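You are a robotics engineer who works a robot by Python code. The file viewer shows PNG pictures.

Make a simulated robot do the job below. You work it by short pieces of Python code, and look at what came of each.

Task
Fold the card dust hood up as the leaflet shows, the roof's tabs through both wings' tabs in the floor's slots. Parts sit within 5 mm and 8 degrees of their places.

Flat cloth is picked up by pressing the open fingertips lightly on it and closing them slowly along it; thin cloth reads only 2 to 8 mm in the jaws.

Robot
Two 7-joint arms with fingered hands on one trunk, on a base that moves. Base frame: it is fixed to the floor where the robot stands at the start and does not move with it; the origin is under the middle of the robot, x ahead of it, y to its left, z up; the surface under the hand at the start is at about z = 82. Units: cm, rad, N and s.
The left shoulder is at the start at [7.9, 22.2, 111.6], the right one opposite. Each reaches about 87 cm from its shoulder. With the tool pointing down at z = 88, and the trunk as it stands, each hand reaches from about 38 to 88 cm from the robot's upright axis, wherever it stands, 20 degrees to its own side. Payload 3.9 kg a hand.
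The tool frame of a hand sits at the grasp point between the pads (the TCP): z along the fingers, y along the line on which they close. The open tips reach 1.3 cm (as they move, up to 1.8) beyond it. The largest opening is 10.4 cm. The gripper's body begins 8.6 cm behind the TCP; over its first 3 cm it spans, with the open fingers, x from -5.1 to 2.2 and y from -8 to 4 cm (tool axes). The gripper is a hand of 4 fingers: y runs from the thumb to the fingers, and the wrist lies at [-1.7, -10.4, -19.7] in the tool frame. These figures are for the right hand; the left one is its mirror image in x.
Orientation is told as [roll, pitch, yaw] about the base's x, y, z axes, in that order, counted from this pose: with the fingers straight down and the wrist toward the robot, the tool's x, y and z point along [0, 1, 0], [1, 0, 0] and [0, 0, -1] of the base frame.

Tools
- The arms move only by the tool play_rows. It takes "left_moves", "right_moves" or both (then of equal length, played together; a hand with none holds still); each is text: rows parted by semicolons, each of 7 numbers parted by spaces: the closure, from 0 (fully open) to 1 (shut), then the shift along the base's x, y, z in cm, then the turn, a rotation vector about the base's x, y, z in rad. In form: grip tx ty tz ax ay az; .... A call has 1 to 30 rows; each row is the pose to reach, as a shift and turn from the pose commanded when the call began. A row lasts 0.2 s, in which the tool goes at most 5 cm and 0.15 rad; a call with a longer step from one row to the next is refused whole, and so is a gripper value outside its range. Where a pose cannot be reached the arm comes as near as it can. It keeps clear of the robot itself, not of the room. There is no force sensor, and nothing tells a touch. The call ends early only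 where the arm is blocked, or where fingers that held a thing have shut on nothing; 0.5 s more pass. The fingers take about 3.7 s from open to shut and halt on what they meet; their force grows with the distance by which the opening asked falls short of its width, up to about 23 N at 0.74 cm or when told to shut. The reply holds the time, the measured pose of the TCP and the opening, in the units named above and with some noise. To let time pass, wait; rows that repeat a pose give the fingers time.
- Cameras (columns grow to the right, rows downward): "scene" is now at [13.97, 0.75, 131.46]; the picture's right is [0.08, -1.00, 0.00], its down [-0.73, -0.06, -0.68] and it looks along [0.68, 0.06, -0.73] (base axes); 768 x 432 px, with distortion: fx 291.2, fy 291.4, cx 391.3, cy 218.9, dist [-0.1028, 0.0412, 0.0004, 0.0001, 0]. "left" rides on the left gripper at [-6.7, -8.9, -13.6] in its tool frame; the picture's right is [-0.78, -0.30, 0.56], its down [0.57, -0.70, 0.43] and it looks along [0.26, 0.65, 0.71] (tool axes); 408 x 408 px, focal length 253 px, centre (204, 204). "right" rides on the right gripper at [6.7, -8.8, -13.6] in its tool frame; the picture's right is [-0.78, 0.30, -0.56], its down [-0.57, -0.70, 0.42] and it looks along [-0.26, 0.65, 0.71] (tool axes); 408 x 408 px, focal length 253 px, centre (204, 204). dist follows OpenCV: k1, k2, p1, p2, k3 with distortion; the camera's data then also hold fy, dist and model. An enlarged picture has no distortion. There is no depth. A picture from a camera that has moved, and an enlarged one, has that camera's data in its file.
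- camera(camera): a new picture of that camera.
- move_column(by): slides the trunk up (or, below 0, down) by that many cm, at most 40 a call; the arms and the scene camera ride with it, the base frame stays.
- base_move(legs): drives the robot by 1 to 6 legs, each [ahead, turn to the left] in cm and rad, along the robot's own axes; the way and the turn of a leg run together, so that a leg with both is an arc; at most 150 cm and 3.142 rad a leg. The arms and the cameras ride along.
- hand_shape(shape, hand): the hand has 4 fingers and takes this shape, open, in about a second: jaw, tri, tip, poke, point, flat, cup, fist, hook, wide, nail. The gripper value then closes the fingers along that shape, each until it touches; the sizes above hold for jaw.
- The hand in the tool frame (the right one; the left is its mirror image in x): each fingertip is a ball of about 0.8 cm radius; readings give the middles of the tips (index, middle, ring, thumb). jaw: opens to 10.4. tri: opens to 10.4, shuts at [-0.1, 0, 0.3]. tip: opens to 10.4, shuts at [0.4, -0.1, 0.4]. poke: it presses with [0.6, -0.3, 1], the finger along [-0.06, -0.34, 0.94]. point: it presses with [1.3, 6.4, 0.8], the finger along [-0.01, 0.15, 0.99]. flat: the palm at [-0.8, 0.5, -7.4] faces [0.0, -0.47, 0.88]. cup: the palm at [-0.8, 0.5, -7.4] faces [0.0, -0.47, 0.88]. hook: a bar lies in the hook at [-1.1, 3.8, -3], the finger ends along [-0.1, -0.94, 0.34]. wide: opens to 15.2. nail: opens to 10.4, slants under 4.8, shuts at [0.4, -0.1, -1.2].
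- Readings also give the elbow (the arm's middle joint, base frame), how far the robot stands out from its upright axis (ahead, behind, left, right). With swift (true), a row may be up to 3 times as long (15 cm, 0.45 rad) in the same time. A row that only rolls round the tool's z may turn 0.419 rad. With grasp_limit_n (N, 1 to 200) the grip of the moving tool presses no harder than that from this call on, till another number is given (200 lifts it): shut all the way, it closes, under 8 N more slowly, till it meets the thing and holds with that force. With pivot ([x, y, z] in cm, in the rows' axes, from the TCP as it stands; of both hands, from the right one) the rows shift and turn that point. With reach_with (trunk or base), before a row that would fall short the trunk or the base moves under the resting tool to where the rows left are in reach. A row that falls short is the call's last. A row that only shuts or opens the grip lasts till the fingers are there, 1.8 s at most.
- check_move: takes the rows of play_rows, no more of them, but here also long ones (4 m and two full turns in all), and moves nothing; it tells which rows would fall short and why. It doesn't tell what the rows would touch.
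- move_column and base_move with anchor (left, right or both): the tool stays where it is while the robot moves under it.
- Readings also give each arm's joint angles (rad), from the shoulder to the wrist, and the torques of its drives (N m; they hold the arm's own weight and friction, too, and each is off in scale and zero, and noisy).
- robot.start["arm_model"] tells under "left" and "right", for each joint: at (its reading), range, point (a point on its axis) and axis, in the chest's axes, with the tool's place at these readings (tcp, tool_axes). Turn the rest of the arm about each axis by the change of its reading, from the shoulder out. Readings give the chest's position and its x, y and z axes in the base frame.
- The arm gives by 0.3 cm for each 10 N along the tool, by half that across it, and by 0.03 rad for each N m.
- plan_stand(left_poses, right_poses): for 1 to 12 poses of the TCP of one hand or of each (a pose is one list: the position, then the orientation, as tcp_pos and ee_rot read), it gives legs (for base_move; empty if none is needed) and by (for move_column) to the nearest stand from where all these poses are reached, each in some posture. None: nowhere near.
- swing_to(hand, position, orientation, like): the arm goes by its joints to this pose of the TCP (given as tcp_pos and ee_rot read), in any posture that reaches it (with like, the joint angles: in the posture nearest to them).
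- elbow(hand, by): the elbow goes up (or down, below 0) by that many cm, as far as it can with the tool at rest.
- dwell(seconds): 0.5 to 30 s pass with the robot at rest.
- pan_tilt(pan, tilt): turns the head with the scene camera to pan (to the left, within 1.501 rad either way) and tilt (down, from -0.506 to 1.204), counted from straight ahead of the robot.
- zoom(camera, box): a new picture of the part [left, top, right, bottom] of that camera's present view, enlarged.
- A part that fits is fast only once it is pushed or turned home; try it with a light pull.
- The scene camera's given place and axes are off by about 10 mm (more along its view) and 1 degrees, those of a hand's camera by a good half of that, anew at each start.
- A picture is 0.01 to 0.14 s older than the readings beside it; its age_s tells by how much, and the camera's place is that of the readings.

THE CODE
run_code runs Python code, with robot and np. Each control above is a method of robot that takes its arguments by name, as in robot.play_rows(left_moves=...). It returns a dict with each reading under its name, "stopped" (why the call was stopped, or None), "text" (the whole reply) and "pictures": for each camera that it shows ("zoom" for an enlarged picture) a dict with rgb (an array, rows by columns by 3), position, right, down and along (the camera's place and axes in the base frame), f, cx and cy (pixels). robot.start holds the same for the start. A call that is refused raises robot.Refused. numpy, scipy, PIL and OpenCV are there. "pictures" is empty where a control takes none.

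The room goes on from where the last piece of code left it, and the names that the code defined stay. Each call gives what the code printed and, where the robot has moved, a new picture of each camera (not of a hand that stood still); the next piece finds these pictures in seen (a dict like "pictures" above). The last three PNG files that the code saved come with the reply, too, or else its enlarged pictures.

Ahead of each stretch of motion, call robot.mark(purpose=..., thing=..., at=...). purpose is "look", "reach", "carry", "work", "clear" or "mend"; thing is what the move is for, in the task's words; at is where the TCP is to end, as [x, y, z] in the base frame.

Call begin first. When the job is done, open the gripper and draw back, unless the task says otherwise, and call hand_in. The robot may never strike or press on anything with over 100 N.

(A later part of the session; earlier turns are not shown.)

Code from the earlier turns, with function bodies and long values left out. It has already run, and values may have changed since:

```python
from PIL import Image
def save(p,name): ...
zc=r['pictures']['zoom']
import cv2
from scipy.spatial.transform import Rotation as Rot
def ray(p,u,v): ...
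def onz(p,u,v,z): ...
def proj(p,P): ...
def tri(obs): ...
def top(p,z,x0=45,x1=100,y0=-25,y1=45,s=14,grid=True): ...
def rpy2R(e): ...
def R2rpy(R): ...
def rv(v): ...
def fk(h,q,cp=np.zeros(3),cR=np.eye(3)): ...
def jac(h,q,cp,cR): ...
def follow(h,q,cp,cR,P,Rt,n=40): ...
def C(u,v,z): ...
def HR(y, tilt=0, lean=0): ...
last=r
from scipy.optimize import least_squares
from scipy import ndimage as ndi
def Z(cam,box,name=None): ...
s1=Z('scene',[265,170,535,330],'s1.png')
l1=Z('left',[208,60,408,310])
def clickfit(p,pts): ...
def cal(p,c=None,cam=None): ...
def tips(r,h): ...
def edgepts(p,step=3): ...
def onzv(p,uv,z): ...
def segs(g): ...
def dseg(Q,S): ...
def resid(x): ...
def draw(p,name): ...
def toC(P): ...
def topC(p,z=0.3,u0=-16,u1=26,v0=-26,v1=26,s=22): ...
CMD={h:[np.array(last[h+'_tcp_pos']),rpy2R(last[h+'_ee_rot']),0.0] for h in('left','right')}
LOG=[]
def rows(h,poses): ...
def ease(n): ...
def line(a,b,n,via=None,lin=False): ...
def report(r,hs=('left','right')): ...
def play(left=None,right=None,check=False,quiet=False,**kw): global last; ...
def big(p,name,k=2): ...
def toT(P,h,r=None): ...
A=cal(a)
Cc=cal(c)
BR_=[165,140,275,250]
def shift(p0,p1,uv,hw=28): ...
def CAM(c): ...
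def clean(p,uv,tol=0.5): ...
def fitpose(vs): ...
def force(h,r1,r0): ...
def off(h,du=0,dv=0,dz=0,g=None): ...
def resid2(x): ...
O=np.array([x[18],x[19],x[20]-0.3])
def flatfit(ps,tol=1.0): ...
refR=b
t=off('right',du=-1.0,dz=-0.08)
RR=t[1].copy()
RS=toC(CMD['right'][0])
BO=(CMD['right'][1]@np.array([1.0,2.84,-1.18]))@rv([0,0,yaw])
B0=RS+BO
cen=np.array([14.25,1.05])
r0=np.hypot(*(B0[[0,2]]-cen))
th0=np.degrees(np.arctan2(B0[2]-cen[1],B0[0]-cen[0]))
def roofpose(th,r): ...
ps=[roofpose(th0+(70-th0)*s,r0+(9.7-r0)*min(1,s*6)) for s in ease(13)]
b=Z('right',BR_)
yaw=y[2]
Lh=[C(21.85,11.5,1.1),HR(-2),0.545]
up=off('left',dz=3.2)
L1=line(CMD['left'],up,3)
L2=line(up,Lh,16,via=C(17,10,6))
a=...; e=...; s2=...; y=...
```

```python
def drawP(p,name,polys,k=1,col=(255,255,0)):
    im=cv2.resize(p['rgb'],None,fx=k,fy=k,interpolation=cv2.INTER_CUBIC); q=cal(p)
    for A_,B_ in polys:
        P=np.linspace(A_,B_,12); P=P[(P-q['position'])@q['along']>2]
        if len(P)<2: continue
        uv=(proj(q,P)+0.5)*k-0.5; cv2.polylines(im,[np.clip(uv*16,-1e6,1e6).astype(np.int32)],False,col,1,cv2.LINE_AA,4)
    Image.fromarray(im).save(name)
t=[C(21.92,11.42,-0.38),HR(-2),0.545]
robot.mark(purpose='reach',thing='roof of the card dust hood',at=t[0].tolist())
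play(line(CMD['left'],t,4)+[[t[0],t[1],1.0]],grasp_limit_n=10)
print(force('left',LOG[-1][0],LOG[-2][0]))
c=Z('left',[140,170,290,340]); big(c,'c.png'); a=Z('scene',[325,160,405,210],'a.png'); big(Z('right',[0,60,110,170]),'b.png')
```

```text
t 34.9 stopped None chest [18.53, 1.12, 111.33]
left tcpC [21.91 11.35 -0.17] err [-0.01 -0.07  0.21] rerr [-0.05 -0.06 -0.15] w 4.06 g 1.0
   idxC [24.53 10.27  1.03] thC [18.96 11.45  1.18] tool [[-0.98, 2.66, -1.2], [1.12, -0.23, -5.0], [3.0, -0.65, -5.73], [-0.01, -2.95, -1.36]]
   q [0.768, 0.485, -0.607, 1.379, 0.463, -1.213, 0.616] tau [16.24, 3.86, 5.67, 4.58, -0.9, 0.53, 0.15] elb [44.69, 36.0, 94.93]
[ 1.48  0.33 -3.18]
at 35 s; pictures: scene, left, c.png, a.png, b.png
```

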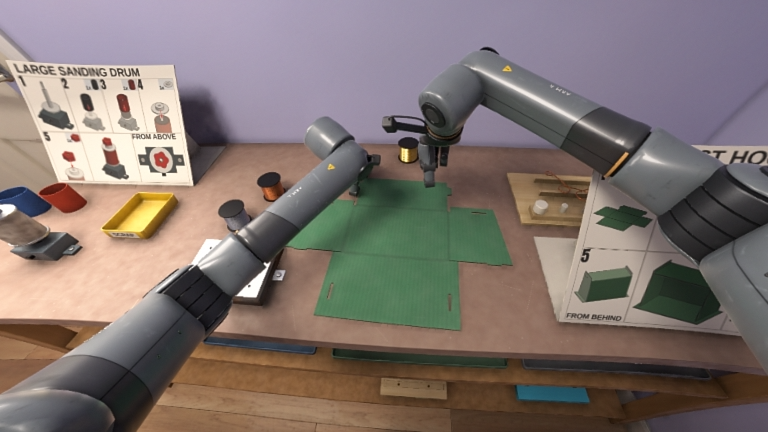

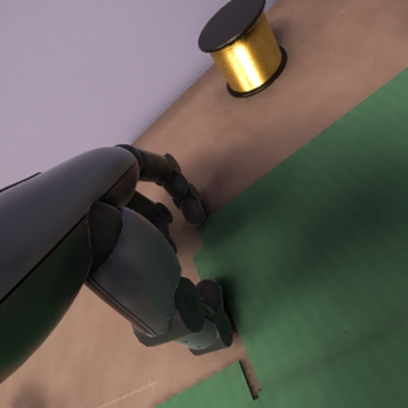

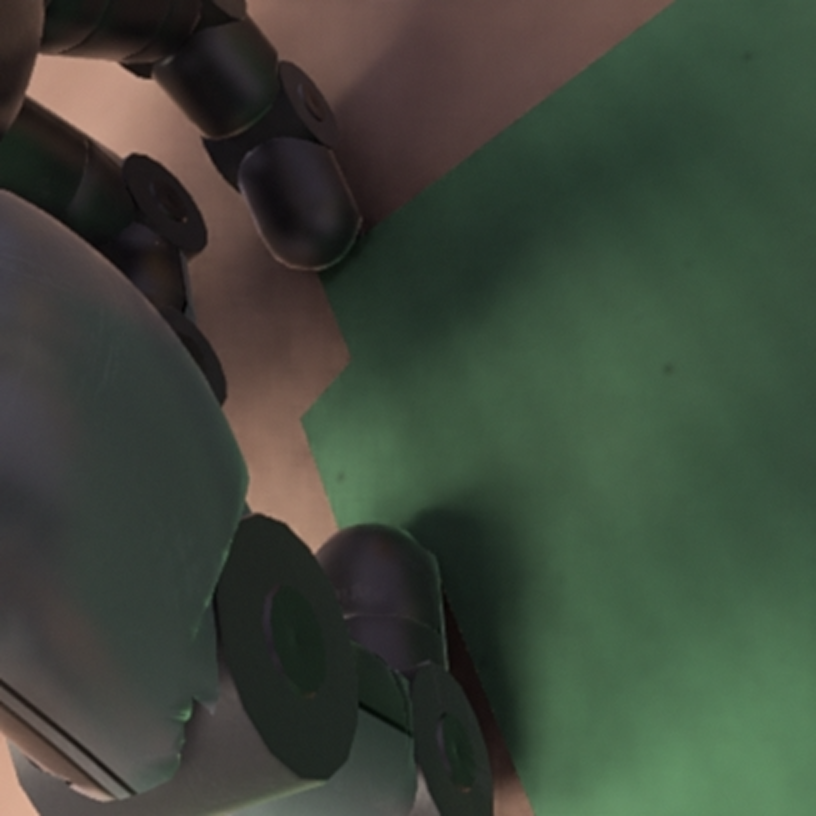

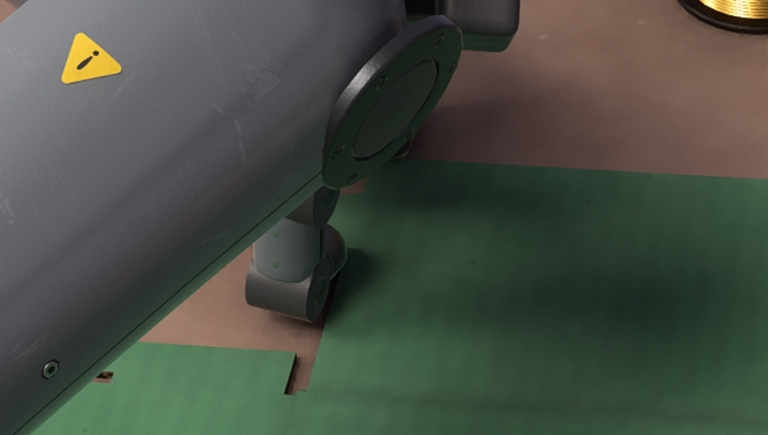

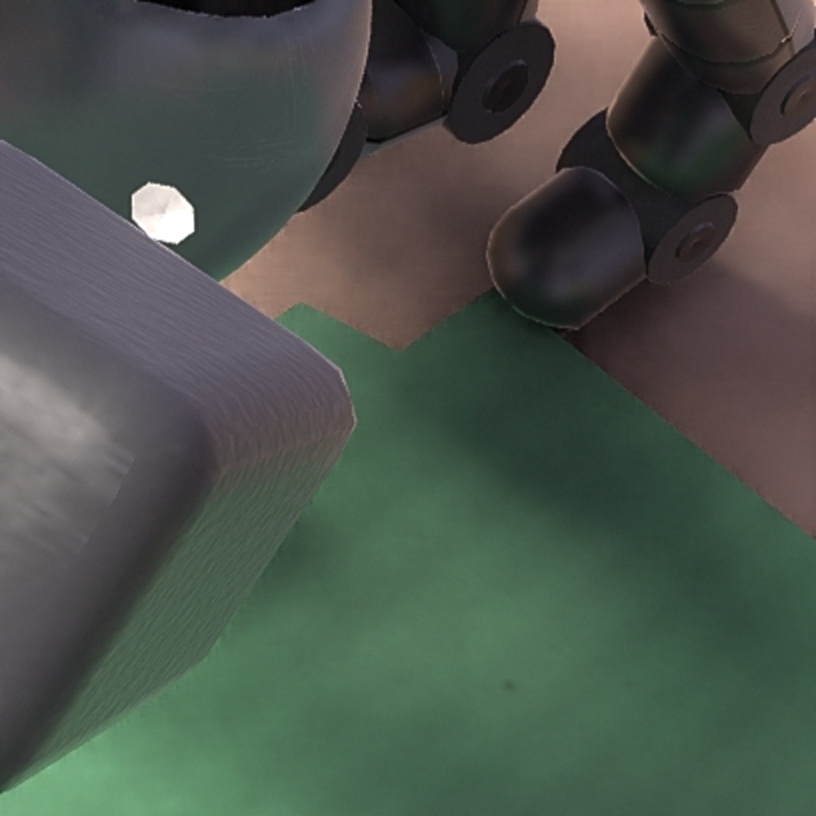

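```python
def about(pose,pt,axis,deg):
    Rm=rv(rv([0,0,yaw])@np.array(axis,float)*np.radians(deg)); c=C(*pt); return [c+Rm@(pose[0]-c),Rm@pose[1],pose[2]]
LP=list(CMD['left'])
ps=[about(LP,(0,0,0.15),(0,-1,0),12*s) for s in ease(8)]
robot.mark(purpose='work',thing='roof of the card dust hood',at=ps[-1][0].tolist())
play(ps,grasp_limit_n=13)
c=Z('left',[140,170,290,340]); big(c,'c.png'); s2=Z('scene',[265,140,535,335]); draw(s2,'a.png'); pr=CAM('right'); big(pr,'b.png')
```

```text
t 36.8 stopped None chest [18.58, 1.16, 111.33]
left tcpC [21.67 11.26  4.31] err [ 0.12 -0.16  0.12] rerr [-0.14  0.01 -0.3 ] w 3.86 g 1.0
   idxC [24.05 10.24  5.93] thC [18.58 11.35  4.88] tool [[-0.92, 2.7, -1.09], [1.13, -0.23, -5.64], [3.0, -0.46, -6.41], [-0.03, -2.91, -1.2]]
   q [0.67, 0.538, -0.578, 1.583, 0.298, -1.143, 0.696] tau [16.51, 3.46, 6.92, 6.06, -1.11, 0.91, 0.14] elb [41.96, 37.71, 93.49]
at 37 s; pictures: scene, left, c.png, a.png, b.png
```

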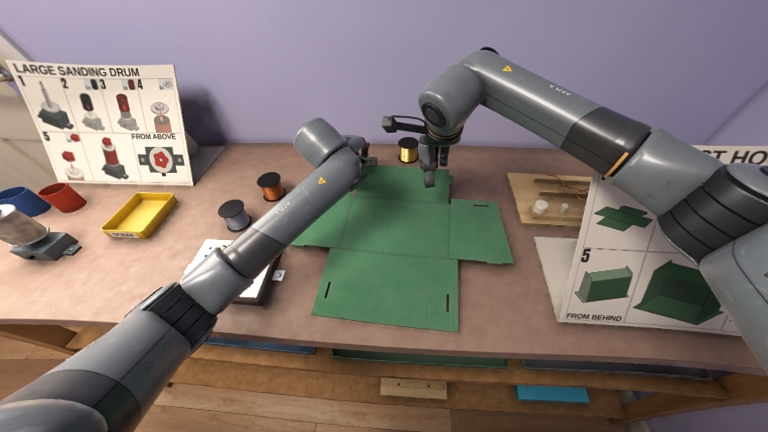

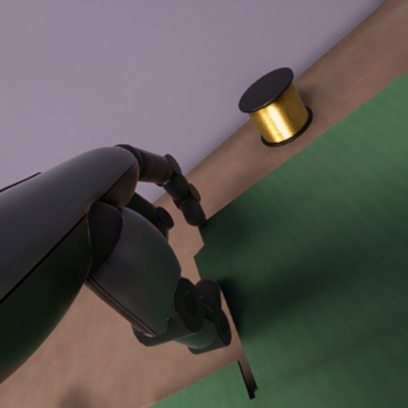

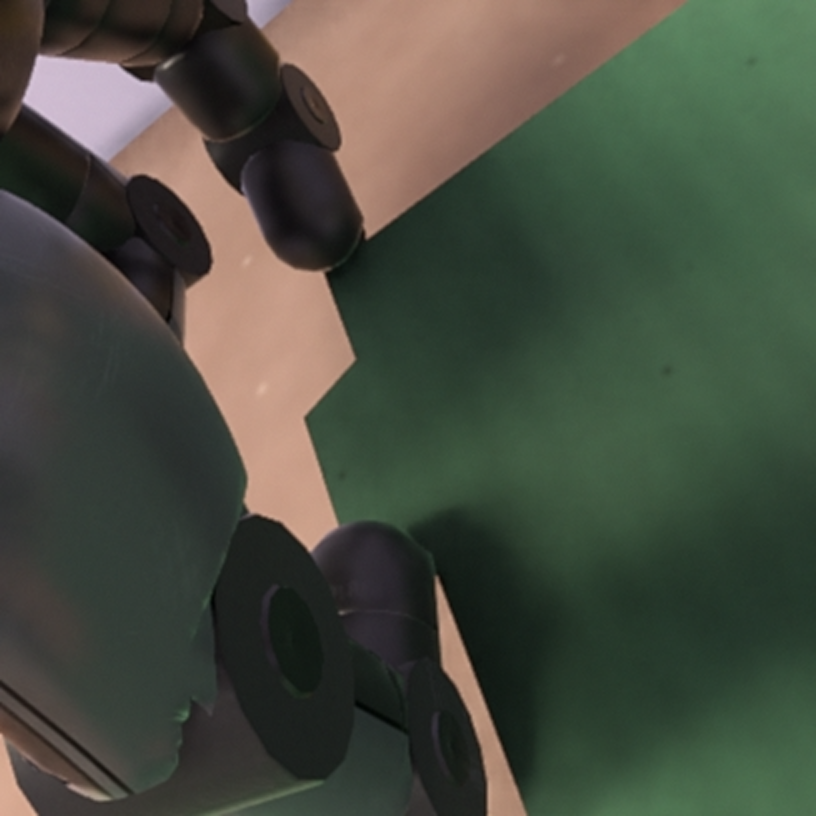

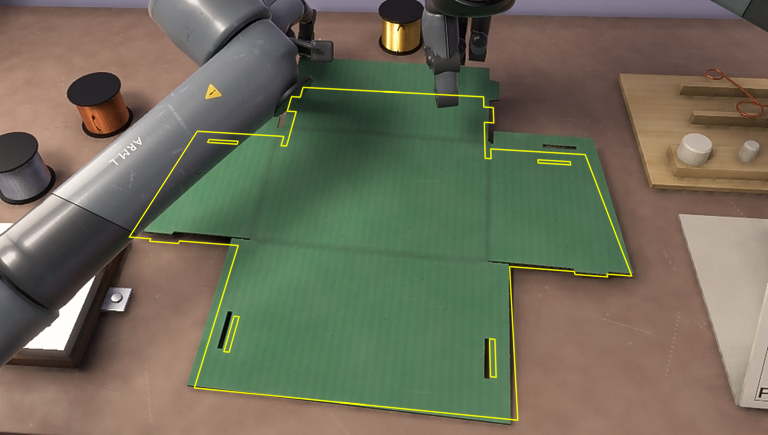

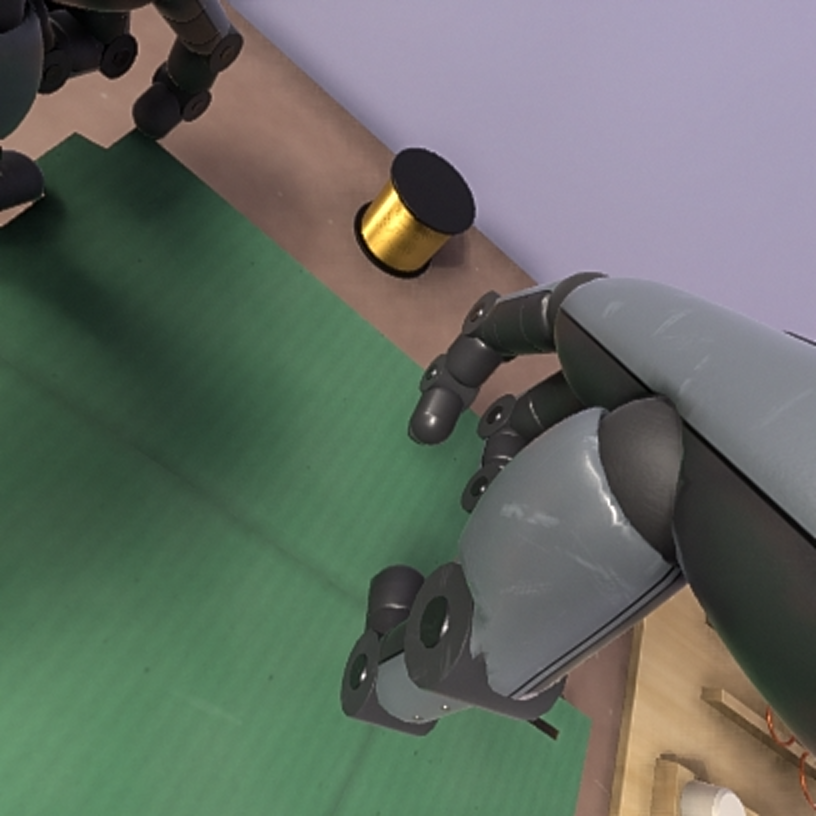

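```python
PAN={'floor':[[(-0.2,11),(-0.2,12.76),(-14.2,12.76),(-14.2,-12.76),(-0.2,-12.76),(-0.2,-11)]]+[[(-7.53,10.77*s),(-7.53,11.22*s),(-10.89,11.22*s),(-10.89,10.77*s),(-7.53,10.77*s)] for s in(1,-1)],
 'roof':[[(13.8,10.8),(19.3,10.8),(19.58,11.86),(22.05,11.86),(22.32,10.8),(23.99,10.8),(23.99,-10.8),(22.32,-10.8),(22.05,-11.86),(19.58,-11.86),(19.3,-10.8),(13.8,-10.8)]]}
for n,s in(('lw',1),('rw',-1)):
    PAN[n]=[[(u,v*s) for u,v in l] for l in ([(0,11),(0,18.5),(-0.31,18.58),(-0.31,21.42),(0,21.5),(0,23.59),(15.28,21.39),(15.28,11.42),(13.8,11.42)],[(13.61,16.34),(13.61,19.68),(14.07,19.68),(14.07,16.34),(13.61,16.34)])]
HIN={'floor':((-0.2,0),(0,1,0),6),'roof':((13.82,0),(0,-1,0),7),'lw':((0,11),(1,0,0),8),'rw':((0,-11),(-1,0,0),9)}
def PW(st,n,pts):
    # st: world x,y,z of the origin, roll,pitch,yaw (deg), floor,roof,lw,rw (deg)
    P=np.atleast_2d(np.array(pts,float))
    if n in HIN:
        c,a,i=HIN[n]; c=np.r_[c,0.16]; P=c+(P-c)@rv(np.array(a)*np.radians(st[i])).T
    return st[:3]+P@Rot.from_euler('xyz',st[3:6],degrees=True).as_matrix().T
def edges(st,cam=None,only=None):
    E=[]
    for n,ls in PAN.items():
        if only and n not in only: continue
        z=0.3
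        if cam is not None:
            a,b=PW(st,n,[ls[0][2]+(0,),ls[0][2]+(1,)]); z=0.3 if (cam-a)@(b-a)>0 else 0.02
        for l in ls:
            P=PW(st,n,[p+(z,) for p in l]); E+=list(zip(P[:-1],P[1:]))
    return np.array(E)
def goodpts(p,step=3):
    uv=edgepts(p,step); im=p['rgb'].astype(int); red=ndi.maximum_filter(ndi.uniform_filter((im[...,0]-im[...,1]).astype(float),3),13)
    return uv[red[uv[:,1].astype(int),uv[:,0].astype(int)]>14]
def fit3(ps,st0,free=range(10),scales=(0.5,0.15,0.05)):
    free=list(free); vs=[(cal(p),goodpts(p)) for p in ps]; st0=np.array(st0,float)
    def f(y):
        st=st0.copy(); st[free]=y; out=[]
        for q,uv in vs:
            E=edges(st,q['position']); dep=(E-q['position'])@q['along']; E=E[dep.min(1)>3]
            S=proj(q,E.reshape(-1,3)).reshape(-1,2,2); out.append(dseg(uv,S)*np.linalg.norm(C(10,0,0)-q['position'])/q['f'])
        return np.r_[np.concatenate(out),(y-st0[free])*0.003]
    y=st0[free]
    for fs in scales: s=least_squares(f,y,loss='cauchy',f_scale=fs,max_nfev=30); y=s.x
    st=st0.copy(); st[free]=y; print('origin',toC(st[:3]),'rpy',st[3:6]-[0,0,np.degrees(yaw)],'floor,roof,lw,rw',st[6:],'med',np.median(np.abs(s.fun)).round(3)); return st
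def show(p,st,name,k=1): drawP(p,name,edges(st,cal(p)['position']),k)
pr=Z('right',[0,0,408,408]); pl=Z('left',[100,100,408,408])
ST=fit3([s2,pr,pl],np.r_[C(0,0,1.5),3,-5,np.degrees(yaw),0,5,0,0])
show(s2,ST,'a.png');show(pr,ST,'b.png',2)
print(toC(PW(ST,'roof',[(24,-4,0.15),(18,-4,0.15),(13.8,-4,.15),(24,10.3,0.15),(19.4,11.4,0.15)])))
print(toC(PW(ST,'floor',[(-14.2,12.76,0),(-14.2,-12.76,0)])),toC(PW(ST,'rw',[(0,-23.6,0)])))
```

```text
origin [-0.16  0.3   1.35] rpy [-0.48 -6.44 -1.28] floor,roof,lw,rw [ 1.43  3.63 -0.29 -1.48] med 0.023
[[23.48 -4.22  4.87]
 [17.57 -4.09  3.82]
 [13.44 -4.    3.08]
 [23.81 10.08  4.75]
 [19.31 11.28  3.94]]
[[-14.01  13.38   0.  ]
 [-14.61 -12.13   0.22]] [[ -0.68 -23.28   1.23]]
at 37 s; pictures: a.png, b.png
```

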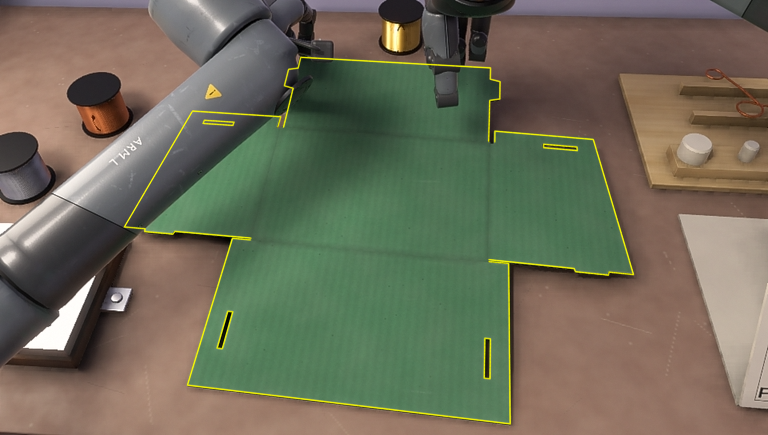

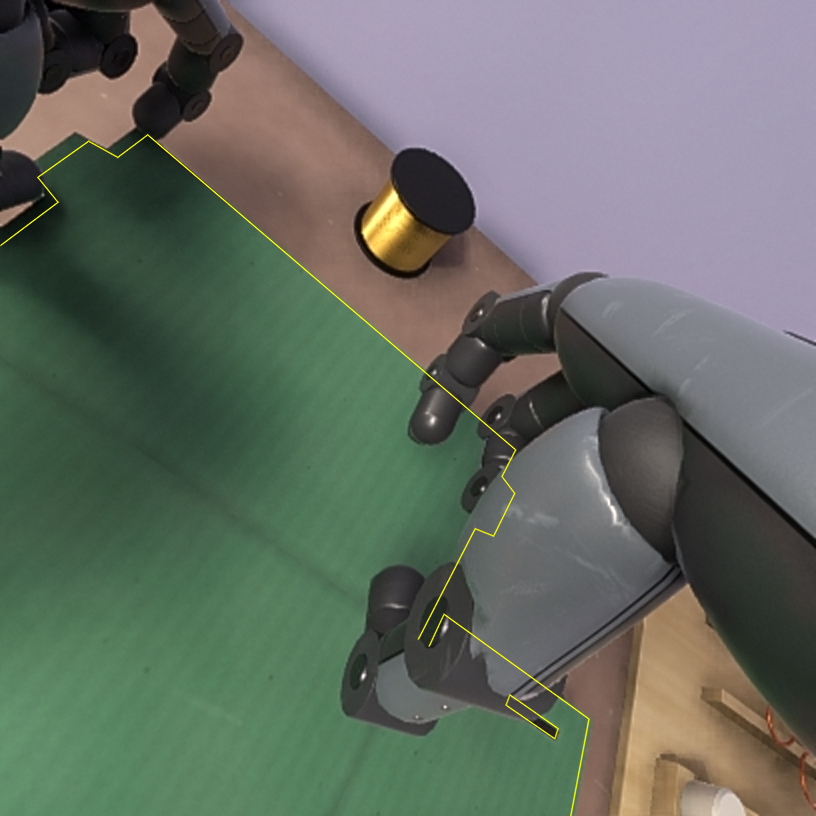

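```python
from scipy.interpolate import CubicSpline, PchipInterpolator
IDX={'right':np.array([1.0,2.85,-1.19]),'left':np.array([-1.0,2.8,-1.15])}; THB={'right':np.array([0.07,-2.98,-1.23]),'left':np.array([-0.05,-3.05,-1.23])}
def tipat(tool,uvz,R,g): return [C(*uvz)-R@tool,R,g]
def spline(keys,ns):
    # keys: poses (first = start), ns: rows between them; starts and ends at rest
    t=np.r_[0,np.cumsum(ns)]; Ra=keys[0][1]
    Y=np.array([np.r_[toC(k[0]),Rot.from_matrix(k[1]@Ra.T).as_rotvec(),k[2]] for k in keys])
    f=PchipInterpolator(np.r_[-1,t,t[-1]+1],np.vstack([Y[0],Y,Y[-1]]))
    return [[C(*y[:3]),rv(y[3:6])@Ra,float(np.clip(y[6],0,1))] for y in f(np.arange(1,t[-1]+1))]
I=IDX['right']
K=[CMD['right'],tipat(I,(23.6,-4.5,7.8),HR(-1,12),.58),tipat(I,(24.75,-4.5,5.3),HR(-1,13),.58),tipat(I,(24.4,-4.5,3.95),HR(-1,15),.58),tipat(I,(22.7,-4.5,3.62),HR(-1,16.5),.58)]
ps=spline(K,[6,3,2,4])
for p in ps: print(toC(p[0]+p[1]@I),toC(p[0]+p[1]@THB['right']))
if play(right=ps,check=True):
    robot.mark(purpose='reach',thing='roof of the card dust hood',at=ps[-1][0].tolist())
    play(right=ps)
    b=Z('right',[130,130,300,340]); big(b,'b.png'); s2=Z('scene',[265,140,535,335]); show(s2,ST,'a.png'); big(Z('left',[250,0,408,160]),'c.png')
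```

```text
[17.99 -4.5  10.07] [12.24 -5.56 10.85]
[18.94 -4.5   9.8 ] [13.19 -5.51 10.66]
[20.22 -4.5   9.39] [14.47 -5.45 10.36]
[21.58 -4.5   8.89] [15.85 -5.39  9.98]
[22.79 -4.5   8.35] [17.07 -5.35  9.53]
[23.6 -4.5  7.8] [17.89 -5.33  9.05]
[24.13 -4.5   7.07] [18.43 -5.33  8.36]
[24.57 -4.5   6.15] [18.87 -5.33  7.46]
[24.75 -4.5   5.3 ] [19.06 -5.33  6.65]
[24.64 -4.5   4.48] [18.97 -5.33  5.93]
[24.4  -4.5   3.95] [18.76 -5.33  5.5 ]
[24.   -4.5   3.81] [18.38 -5.33  5.41]
[23.43 -4.5   3.71] [17.82 -5.33  5.36]
[22.92 -4.5   3.64] [17.32 -5.33  5.32]
[22.7  -4.5   3.62] [17.11 -5.33  5.31]
every row is in reach
right fingertips at the last pose, as now bent (base frame): [[90.4, 9.5, 85.3], [88.6, 7.3, 89.4], [88.6, 5.4, 90.3], [85.0, 8.2, 87.1]]
t 40.7 stopped None chest [18.59, 1.24, 111.38]
right tcpC [19.57 -5.53  3.11] err [-0.05 -0.09 -0.18] rerr [-0.04 -0.17  0.19] w 4.44 g 0.58
   idxC [22.72 -4.52  3.49] thC [17.12 -5.4   5.12] tool [[1.06, 2.91, -1.25], [-1.03, -0.33, -4.49], [-2.95, -0.68, -5.44], [0.1, -2.91, -1.24]]
   q [1.335, 0.426, -1.019, 0.787, -2.068, 1.299, -2.501] tau [28.53, 4.94, 6.33, 3.62, 1.13, 0.02, 0.13] elb [59.07, -18.06, 107.96]
at 41 s; pictures: scene, right, b.png, a.png, c.png
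```

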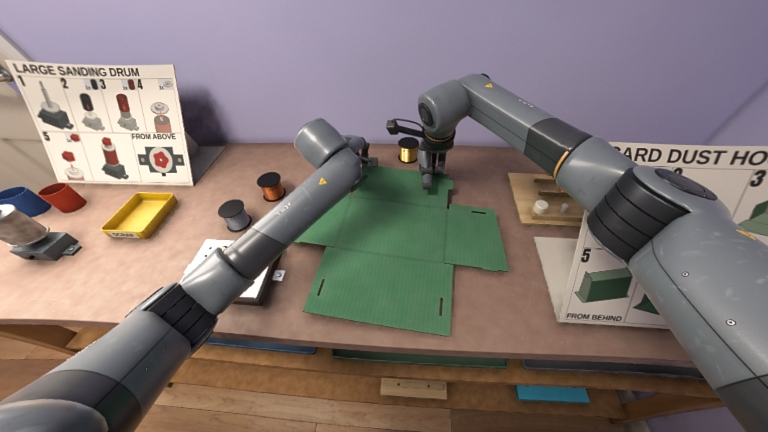

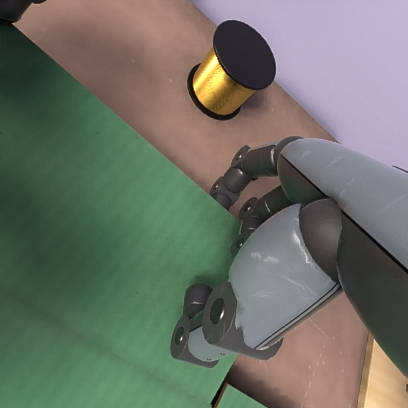

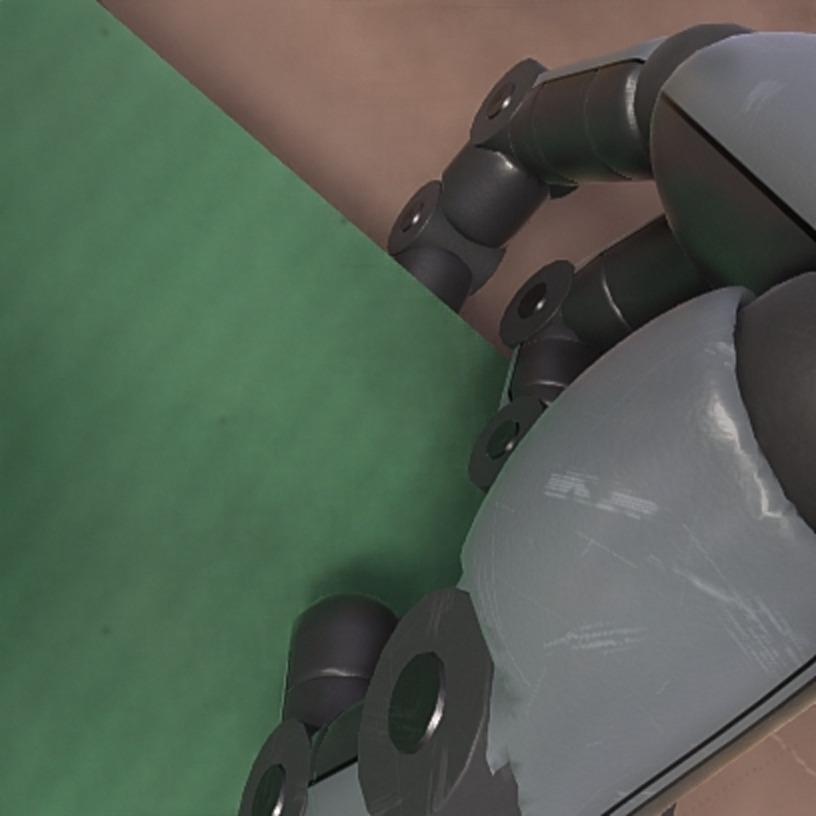

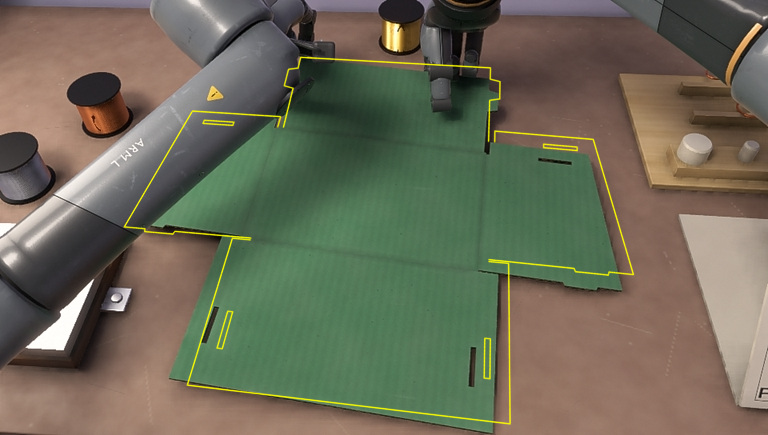

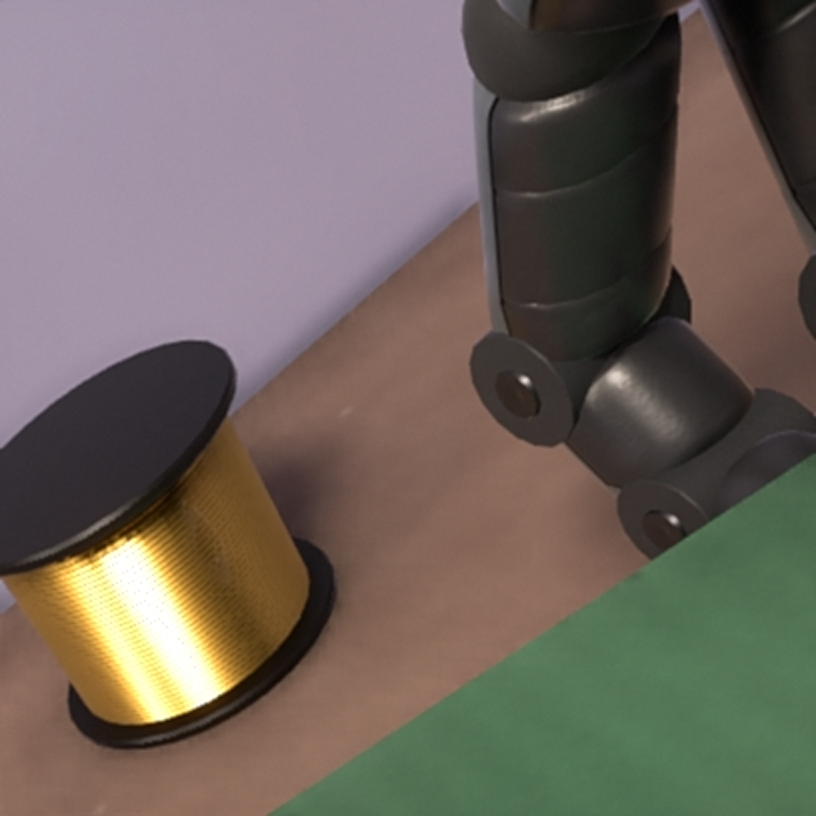

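```python
pr=Z('right',[0,0,408,408]); pl=Z('left',[100,100,408,408]); s2=Z('scene',[255,140,535,345])
st=ST.copy(); st[5]-=3; st[:3]+=rv([0,0,yaw])@[-0.6,1.1,0]
ST=fit3([s2,pr,pl],st)
show(s2,ST,'a.png');show(pr,ST,'b.png',2);show(pl,ST,'c.png',2)
print(toC(PW(ST,'roof',[(24,-4,0.15),(18,-4,0.15),(13.8,-4,.15),(24,10.3,0.15),(19.4,11.4,0.15)])))
print(toC(PW(ST,'floor',[(-14.2,12.76,0),(-14.2,-12.76,0)])),toC(PW(ST,'rw',[(0,-23.6,0)])),toC(PW(ST,'lw',[(0,23.6,0)])))
q=cal(s1)
for n,uv,z in [('jig corner base',(73,207),83),('jig lug',(77,270),82.1),('jig lug2',(68,297),82.1),('copper spool base',(47,67),81.9),('leaflet foot',(734,188),81.9)]: print(n,toC(onz(q,*uv,z)))
S=cal(CAM('scene')); print('table edge',toC(onz(S,300,336,81.75)),toC(onz(S,480,351,81.75)))
```

```text
origin [-0.55  1.13  1.19] rpy [ 2.54 -5.46 -3.19] floor,roof,lw,rw [ 2.97  3.65 -0.37  0.17] med 0.023
[[23.   -4.22  4.09]
 [17.08 -3.87  3.14]
 [12.94 -3.63  2.48]
 [23.73 10.05  4.72]
 [19.26 11.41  4.04]]
[[-14.07  14.62   1.13]
 [-15.38 -10.84   0.  ]] [[ -1.77 -22.42   0.19]] [[ 0.67 24.68  2.15]]
jig corner base [-0.69 23.    1.28]
jig lug [-5.7  21.07  0.38]
jig lug2 [-7.97 20.89  0.38]
copper spool base [16.01 32.26  0.18]
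leaflet foot [  6.87 -28.54   0.18]
table edge [-17.97  14.2    0.03] [-17.35 -15.75   0.03]
at 41 s; pictures: a.png, b.png, c.png
```

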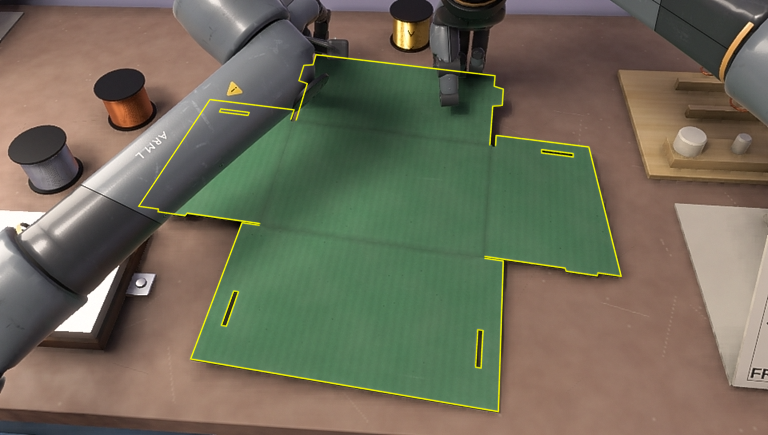

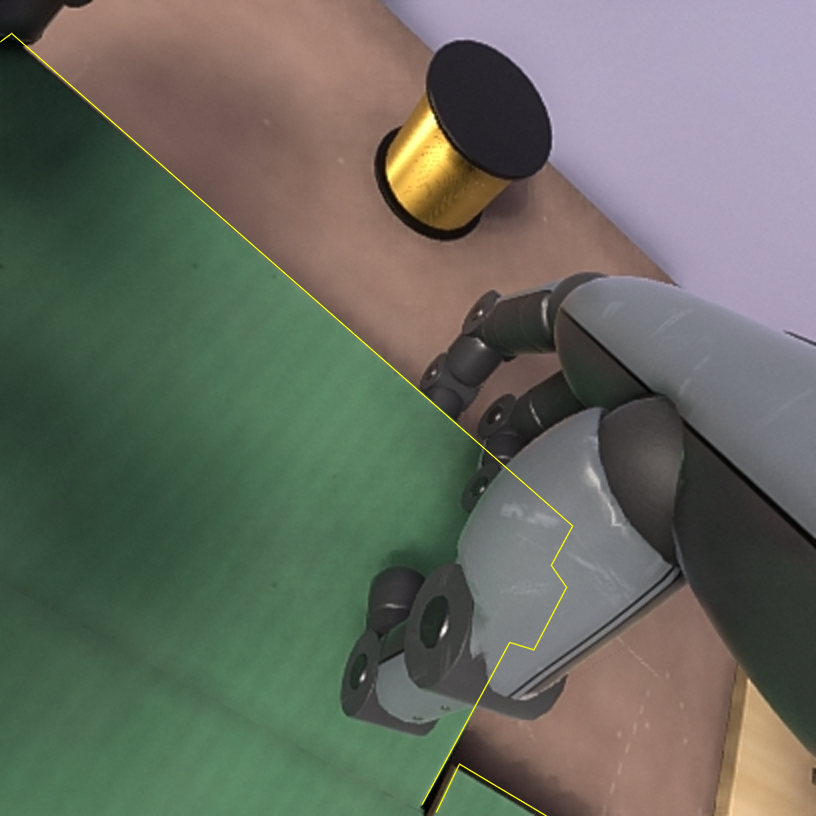

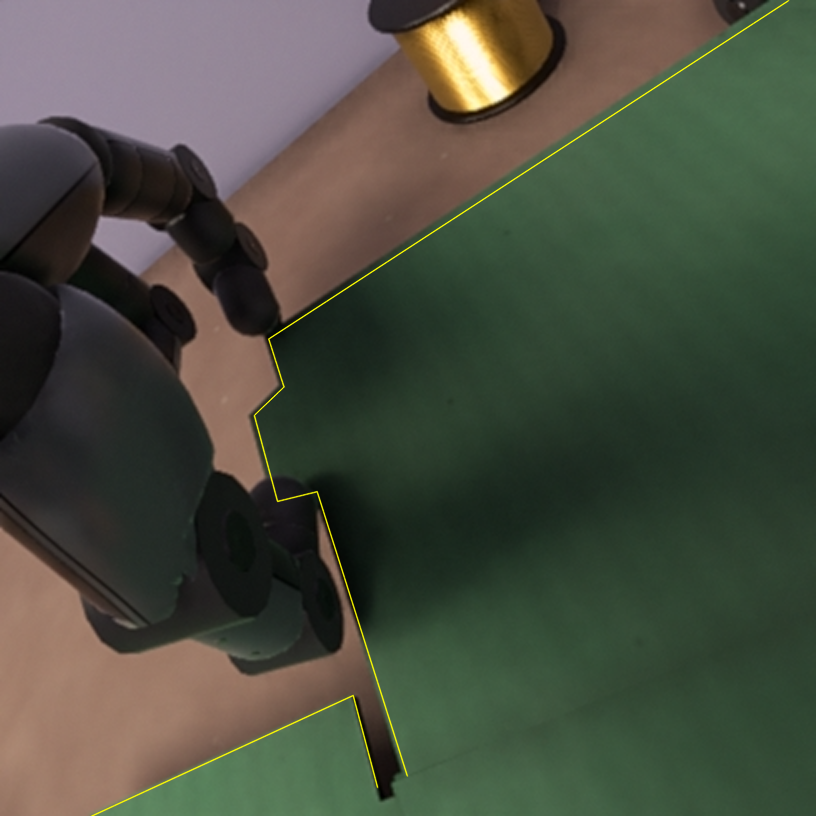

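```python
r0=LOG[0][0]
for nm,ua,uc in [('mPIP',(443,293),(315,262)),('mDIP',(346,296),(345,392))]:
    X,e=tri([(A,*ua),(Cc,uc[0]/2,uc[1]/2)]); print(nm,toT(X,'left',r0),np.round(e,2))
X,e=tri([(cal(s1),68,204),(cal(zc),66,242),(cal(l1),203,395)]); print('jig base top corner',toC(X),e)
X,e=tri([(cal(s1),58,196),(cal(zc),53,233)]); print('jig plate corner',toC(X),e)
def crop(p,u,v,h=30,k=6): return cv2.resize(np.pad(p['rgb'],((h,h),(h,h),(0,0)))[v:v+2*h,u:u+2*h],None,fx=k,fy=k,interpolation=cv2.INTER_CUBIC)
Image.fromarray(np.hstack([crop(s1,68,204),crop(zc,66,242),crop(l1,203,395)])).save('a.png')
Z('scene',[400,155,470,200],'b.png')
```

```text
mPIP [ 0.35  3.27 -2.93] [0.02 0.02]
mDIP [ 0.5   0.31 -2.98] [0.04 0.04]
jig base top corner [ 4.46 28.34 -4.5 ] [1.2436003865801128, 1.9589670689096401, 2.69585981430103]
jig plate corner [-0.44 24.06  2.24] [0.04947020821269977, 0.049470208212688105]
at 41 s; pictures: a.png, b.png
```

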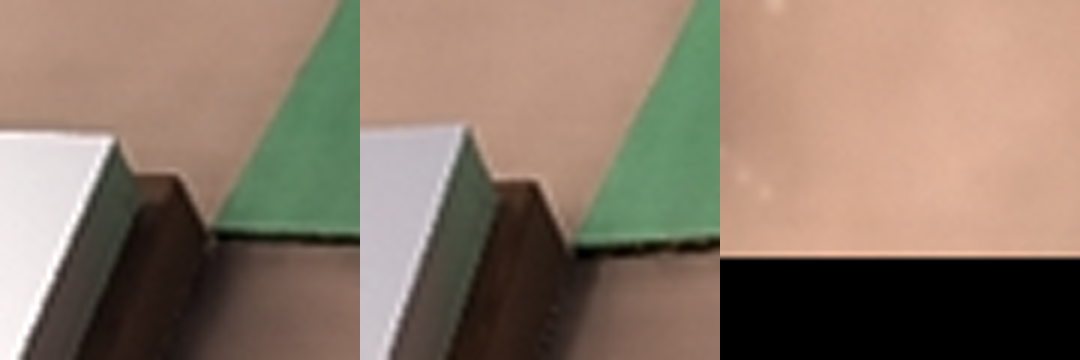

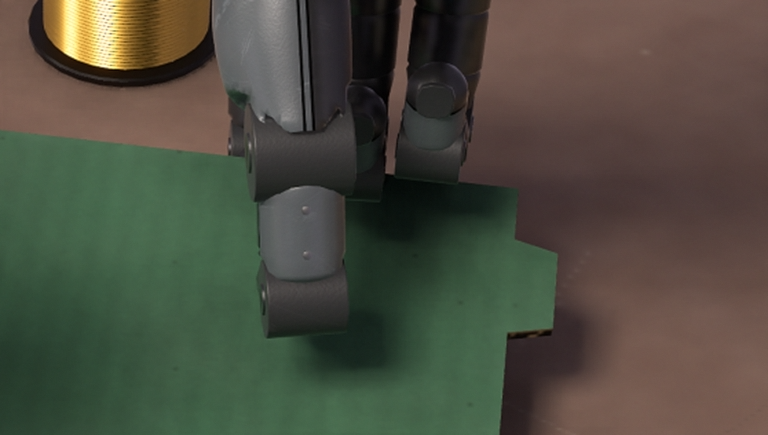

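```python
def level(h,y,lean,dz=0):
    # orientation with the index dz higher than the thumb
    from scipy.optimize import brentq
    return HR(y,brentq(lambda t:(HR(y,t,lean)@(IDX[h]-THB[h]))[2]-dz,-60,60),lean)
IDX['left']=np.array([-0.98,2.98,-1.2]); THB['left']=np.array([-0.03,-3.25,-1.24]); MID={h:(IDX[h]+THB[h])/2 for h in IDX}
RH=level('left',-80,25)
hov=tipat(MID['left'],(9.3,5.3,4.3),RH,0.545)
o=off('left',g=0.545)
ps=[o]+spline([o,off('left',du=-0.6,dv=0.2,dz=2.0,g=0.545),[C(14.5,9,6.3),HR(-50,-6,14),0.545],hov],[3,9,7])
if play(ps,check=True):
    robot.mark(purpose='reach',thing='back of the card dust hood',at=hov[0].tolist())
    play(ps,quiet=True); report(last)
    pr=Z('right',[0,0,408,408]); pl=Z('left',[0,0,408,408]); s2=Z('scene',[255,140,535,345])
    st=ST.copy(); st[3]=0.5; ST=fit3([s2,pr,pl],st)
    show(s2,ST,'a.png'); b=Z('right',[130,130,300,340]); show(b,ST,'b.png',2); show(pl,ST,'c.png',2)
    print(toC(PW(ST,'roof',[(24,-4.3,0.15),(13.8,-4.3,.15)])),toC(PW(ST,'back',[(10,5,.3)])))
```

```text
every row is in reach
left fingertips at the last pose, as now bent (base frame): [[76.4, 15.2, 86.0], [75.6, 18.3, 90.8], [76.9, 19.0, 92.3], [76.0, 20.8, 86.1]]
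t 45.7 stopped None chest [18.58, 1.25, 111.41]
left tcpC [10.36  5.26  3.36] err [ 0.07  0.02 -0.06] rerr [-0.03 -0.27 -0.18] w 4.82 g 0.545
   idxC [9.32 2.06 4.23] thC [9.38 8.57 4.19] tool [[-1.05, 3.08, -1.22], [1.07, -0.35, -4.6], [2.98, -0.68, -5.35], [-0.01, -3.34, -1.19]]
   q [0.614, 0.873, -0.656, 1.957, 1.15, -0.958, -0.696] tau [13.93, 4.73, 8.73, 3.82, -0.55, 0.86, 0.19] elb [37.62, 45.29, 97.51]
right tcpC [19.56 -5.49  3.08] err [-0.05 -0.05 -0.21] rerr [-0.05 -0.06  0.19] w 4.44 g 0.58
   idxC [22.72 -4.48  3.45] thC [17.12 -5.36  5.09] tool [[1.06, 2.91, -1.25], [-1.13, -0.33, -4.51], [-2.95, -0.68, -5.44], [0.1, -2.91, -1.24]]
   q [1.321, 0.417, -0.984, 0.785, -2.1, 1.309, -2.508] tau [30.61, 5.42, 7.06, 3.46, 0.91, -0.24, 0.11] elb [59.09, -18.21, 107.85]
origin [-0.66  1.28  1.  ] rpy [-0.03 -5.92 -3.53] floor,roof,lw,rw [ 2.53  2.28 -0.46 -0.52] med 0.017
[[22.83 -4.48  4.03]
 [12.76 -3.86  2.57]] [[9.54 5.66 2.33]]
at 46 s; pictures: scene, left, a.png, b.png, c.png
```

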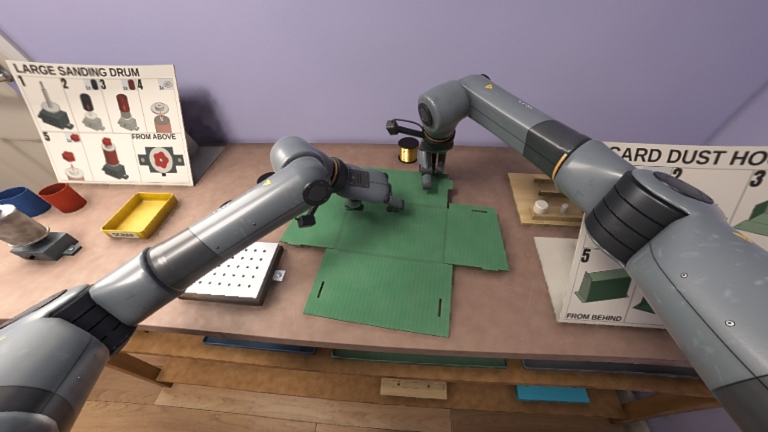

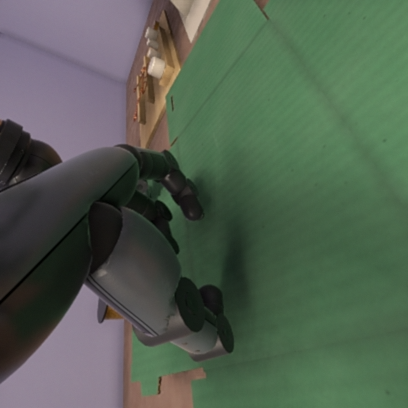

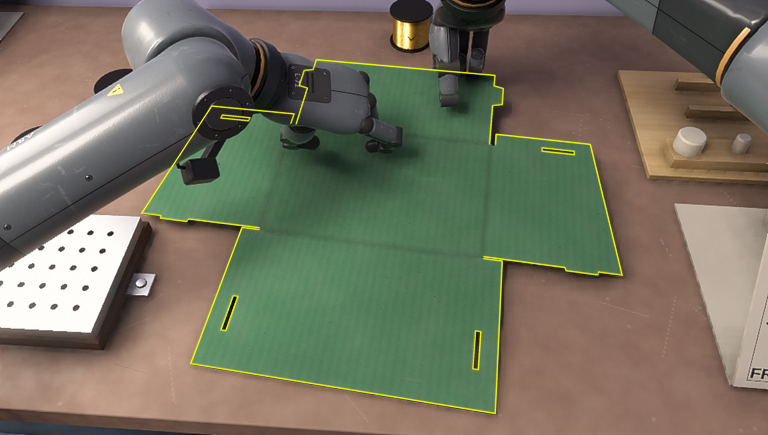

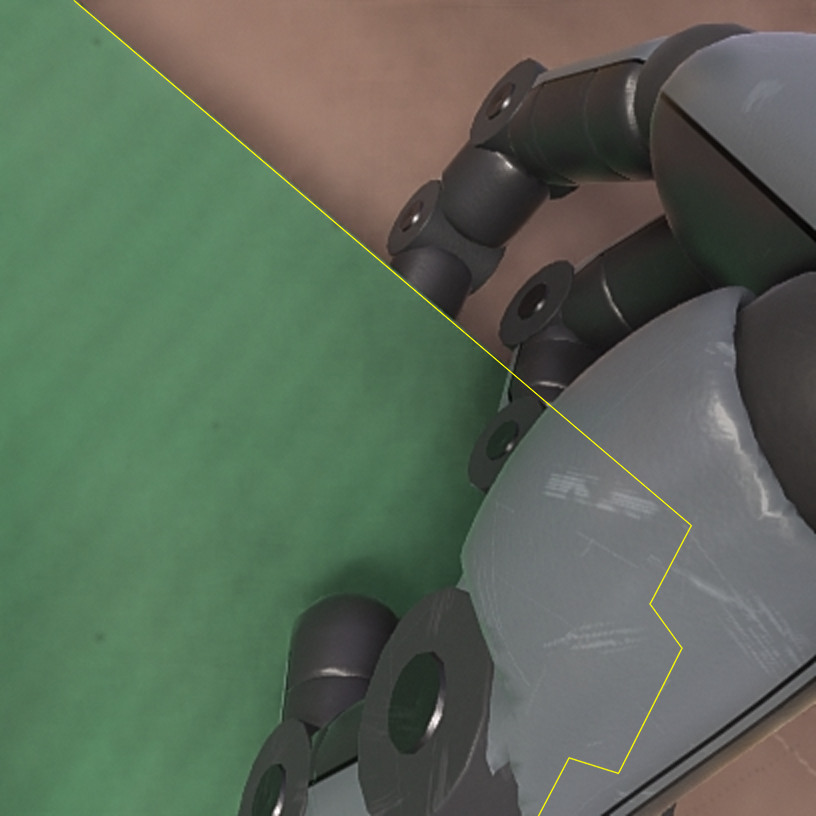

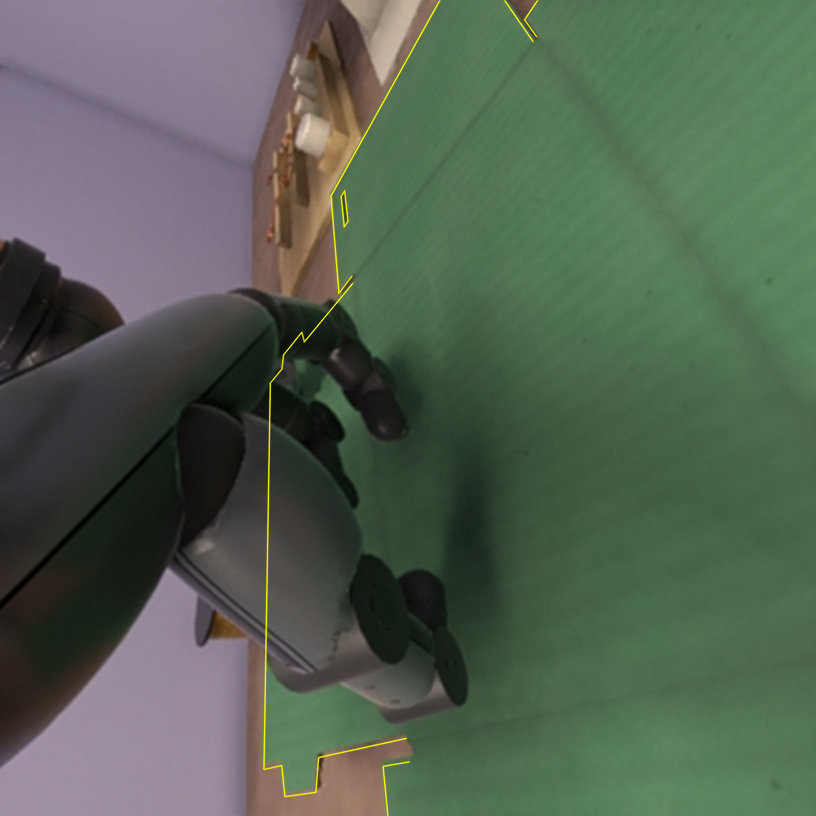

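```python
Lr=[];Rr=[]
for s in ease(9):
    z=4.3+(0.7-4.3)*s; Lr.append(tipat(MID['left'],(9.3+0.2*s,5.3,z),RH,0.545))
    f=np.clip((3.4-z)/2.3,0,1); Rr.append(off('right',du=-1.15*f,dv=0.07*f))
robot.mark(purpose='work',thing='roof of the card dust hood',at=Rr[-1][0].tolist())
play(Lr,Rr)
for h in CMD: print(h,'exerted',force(h,LOG[-1][0],LOG[-2][0]))
pr=Z('right',[0,0,408,408]); pl=Z('left',[0,0,408,408]); s2=Z('scene',[255,140,535,345])
st=ST.copy(); st[2]=O[2]; st[3:5]=0; st[6:]=[0,22,0,0]; ST=fit3([s2,pr,pl],st,free=[0,1,5,7])
show(s2,ST,'a.png'); b=Z('right',[130,130,300,340]); show(b,ST,'b.png',2); show(pl,ST,'c.png',2)
print(toC(PW(ST,'roof',[(24,-4.3,0.15),(13.8,-4.3,.15)])))
```

```text
t 48.0 stopped None chest [18.54, 1.3, 111.31]
left tcpC [10.42  5.15  0.48] err [-0.07 -0.1   0.66] rerr [-0.2  -0.31 -0.06] w 4.64 g 0.545
   idxC [9.43 2.06 1.31] thC [9.47 8.22 1.42] tool [[-1.02, 2.97, -1.16], [1.07, -0.35, -4.6], [2.98, -0.68, -5.35], [0.04, -3.1, -1.28]]
   q [0.583, 0.848, -0.688, 1.916, 1.121, -0.909, -0.726] tau [9.81, 4.9, 4.45, 0.71, -0.71, -0.44, 0.12] elb [37.43, 44.89, 96.59]
right tcpC [18.45 -5.42  3.26] err [-0.01 -0.05 -0.03] rerr [-0.16 -0.07  0.22] w 4.49 g 0.58
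   idxC [21.66 -4.53  3.45] thC [16.01 -5.28  5.27] tool [[0.94, 3.01, -1.09], [-1.04, -0.35, -4.55], [-2.95, -0.68, -5.44], [0.1, -2.91, -1.24]]
   q [1.306, 0.449, -0.995, 0.866, -2.1, 1.328, -2.464] tau [30.99, 4.26, 7.48, 3.79, 1.66, 0.14, 0.05] elb [59.1, -19.27, 107.42]
left exerted [  3.05   0.18 -10.76]
right exerted [-3.23  0.55  1.62]
origin [-0.82  1.38  0.  ] rpy [ 0.   0.  -4.1] floor,roof,lw,rw [ 0.   23.49  0.    0.  ] med 0.05
[[21.97 -4.57  4.21]
 [12.64 -3.9   0.14]]
at 48 s; pictures: scene, right, left, a.png, b.png, c.png
```

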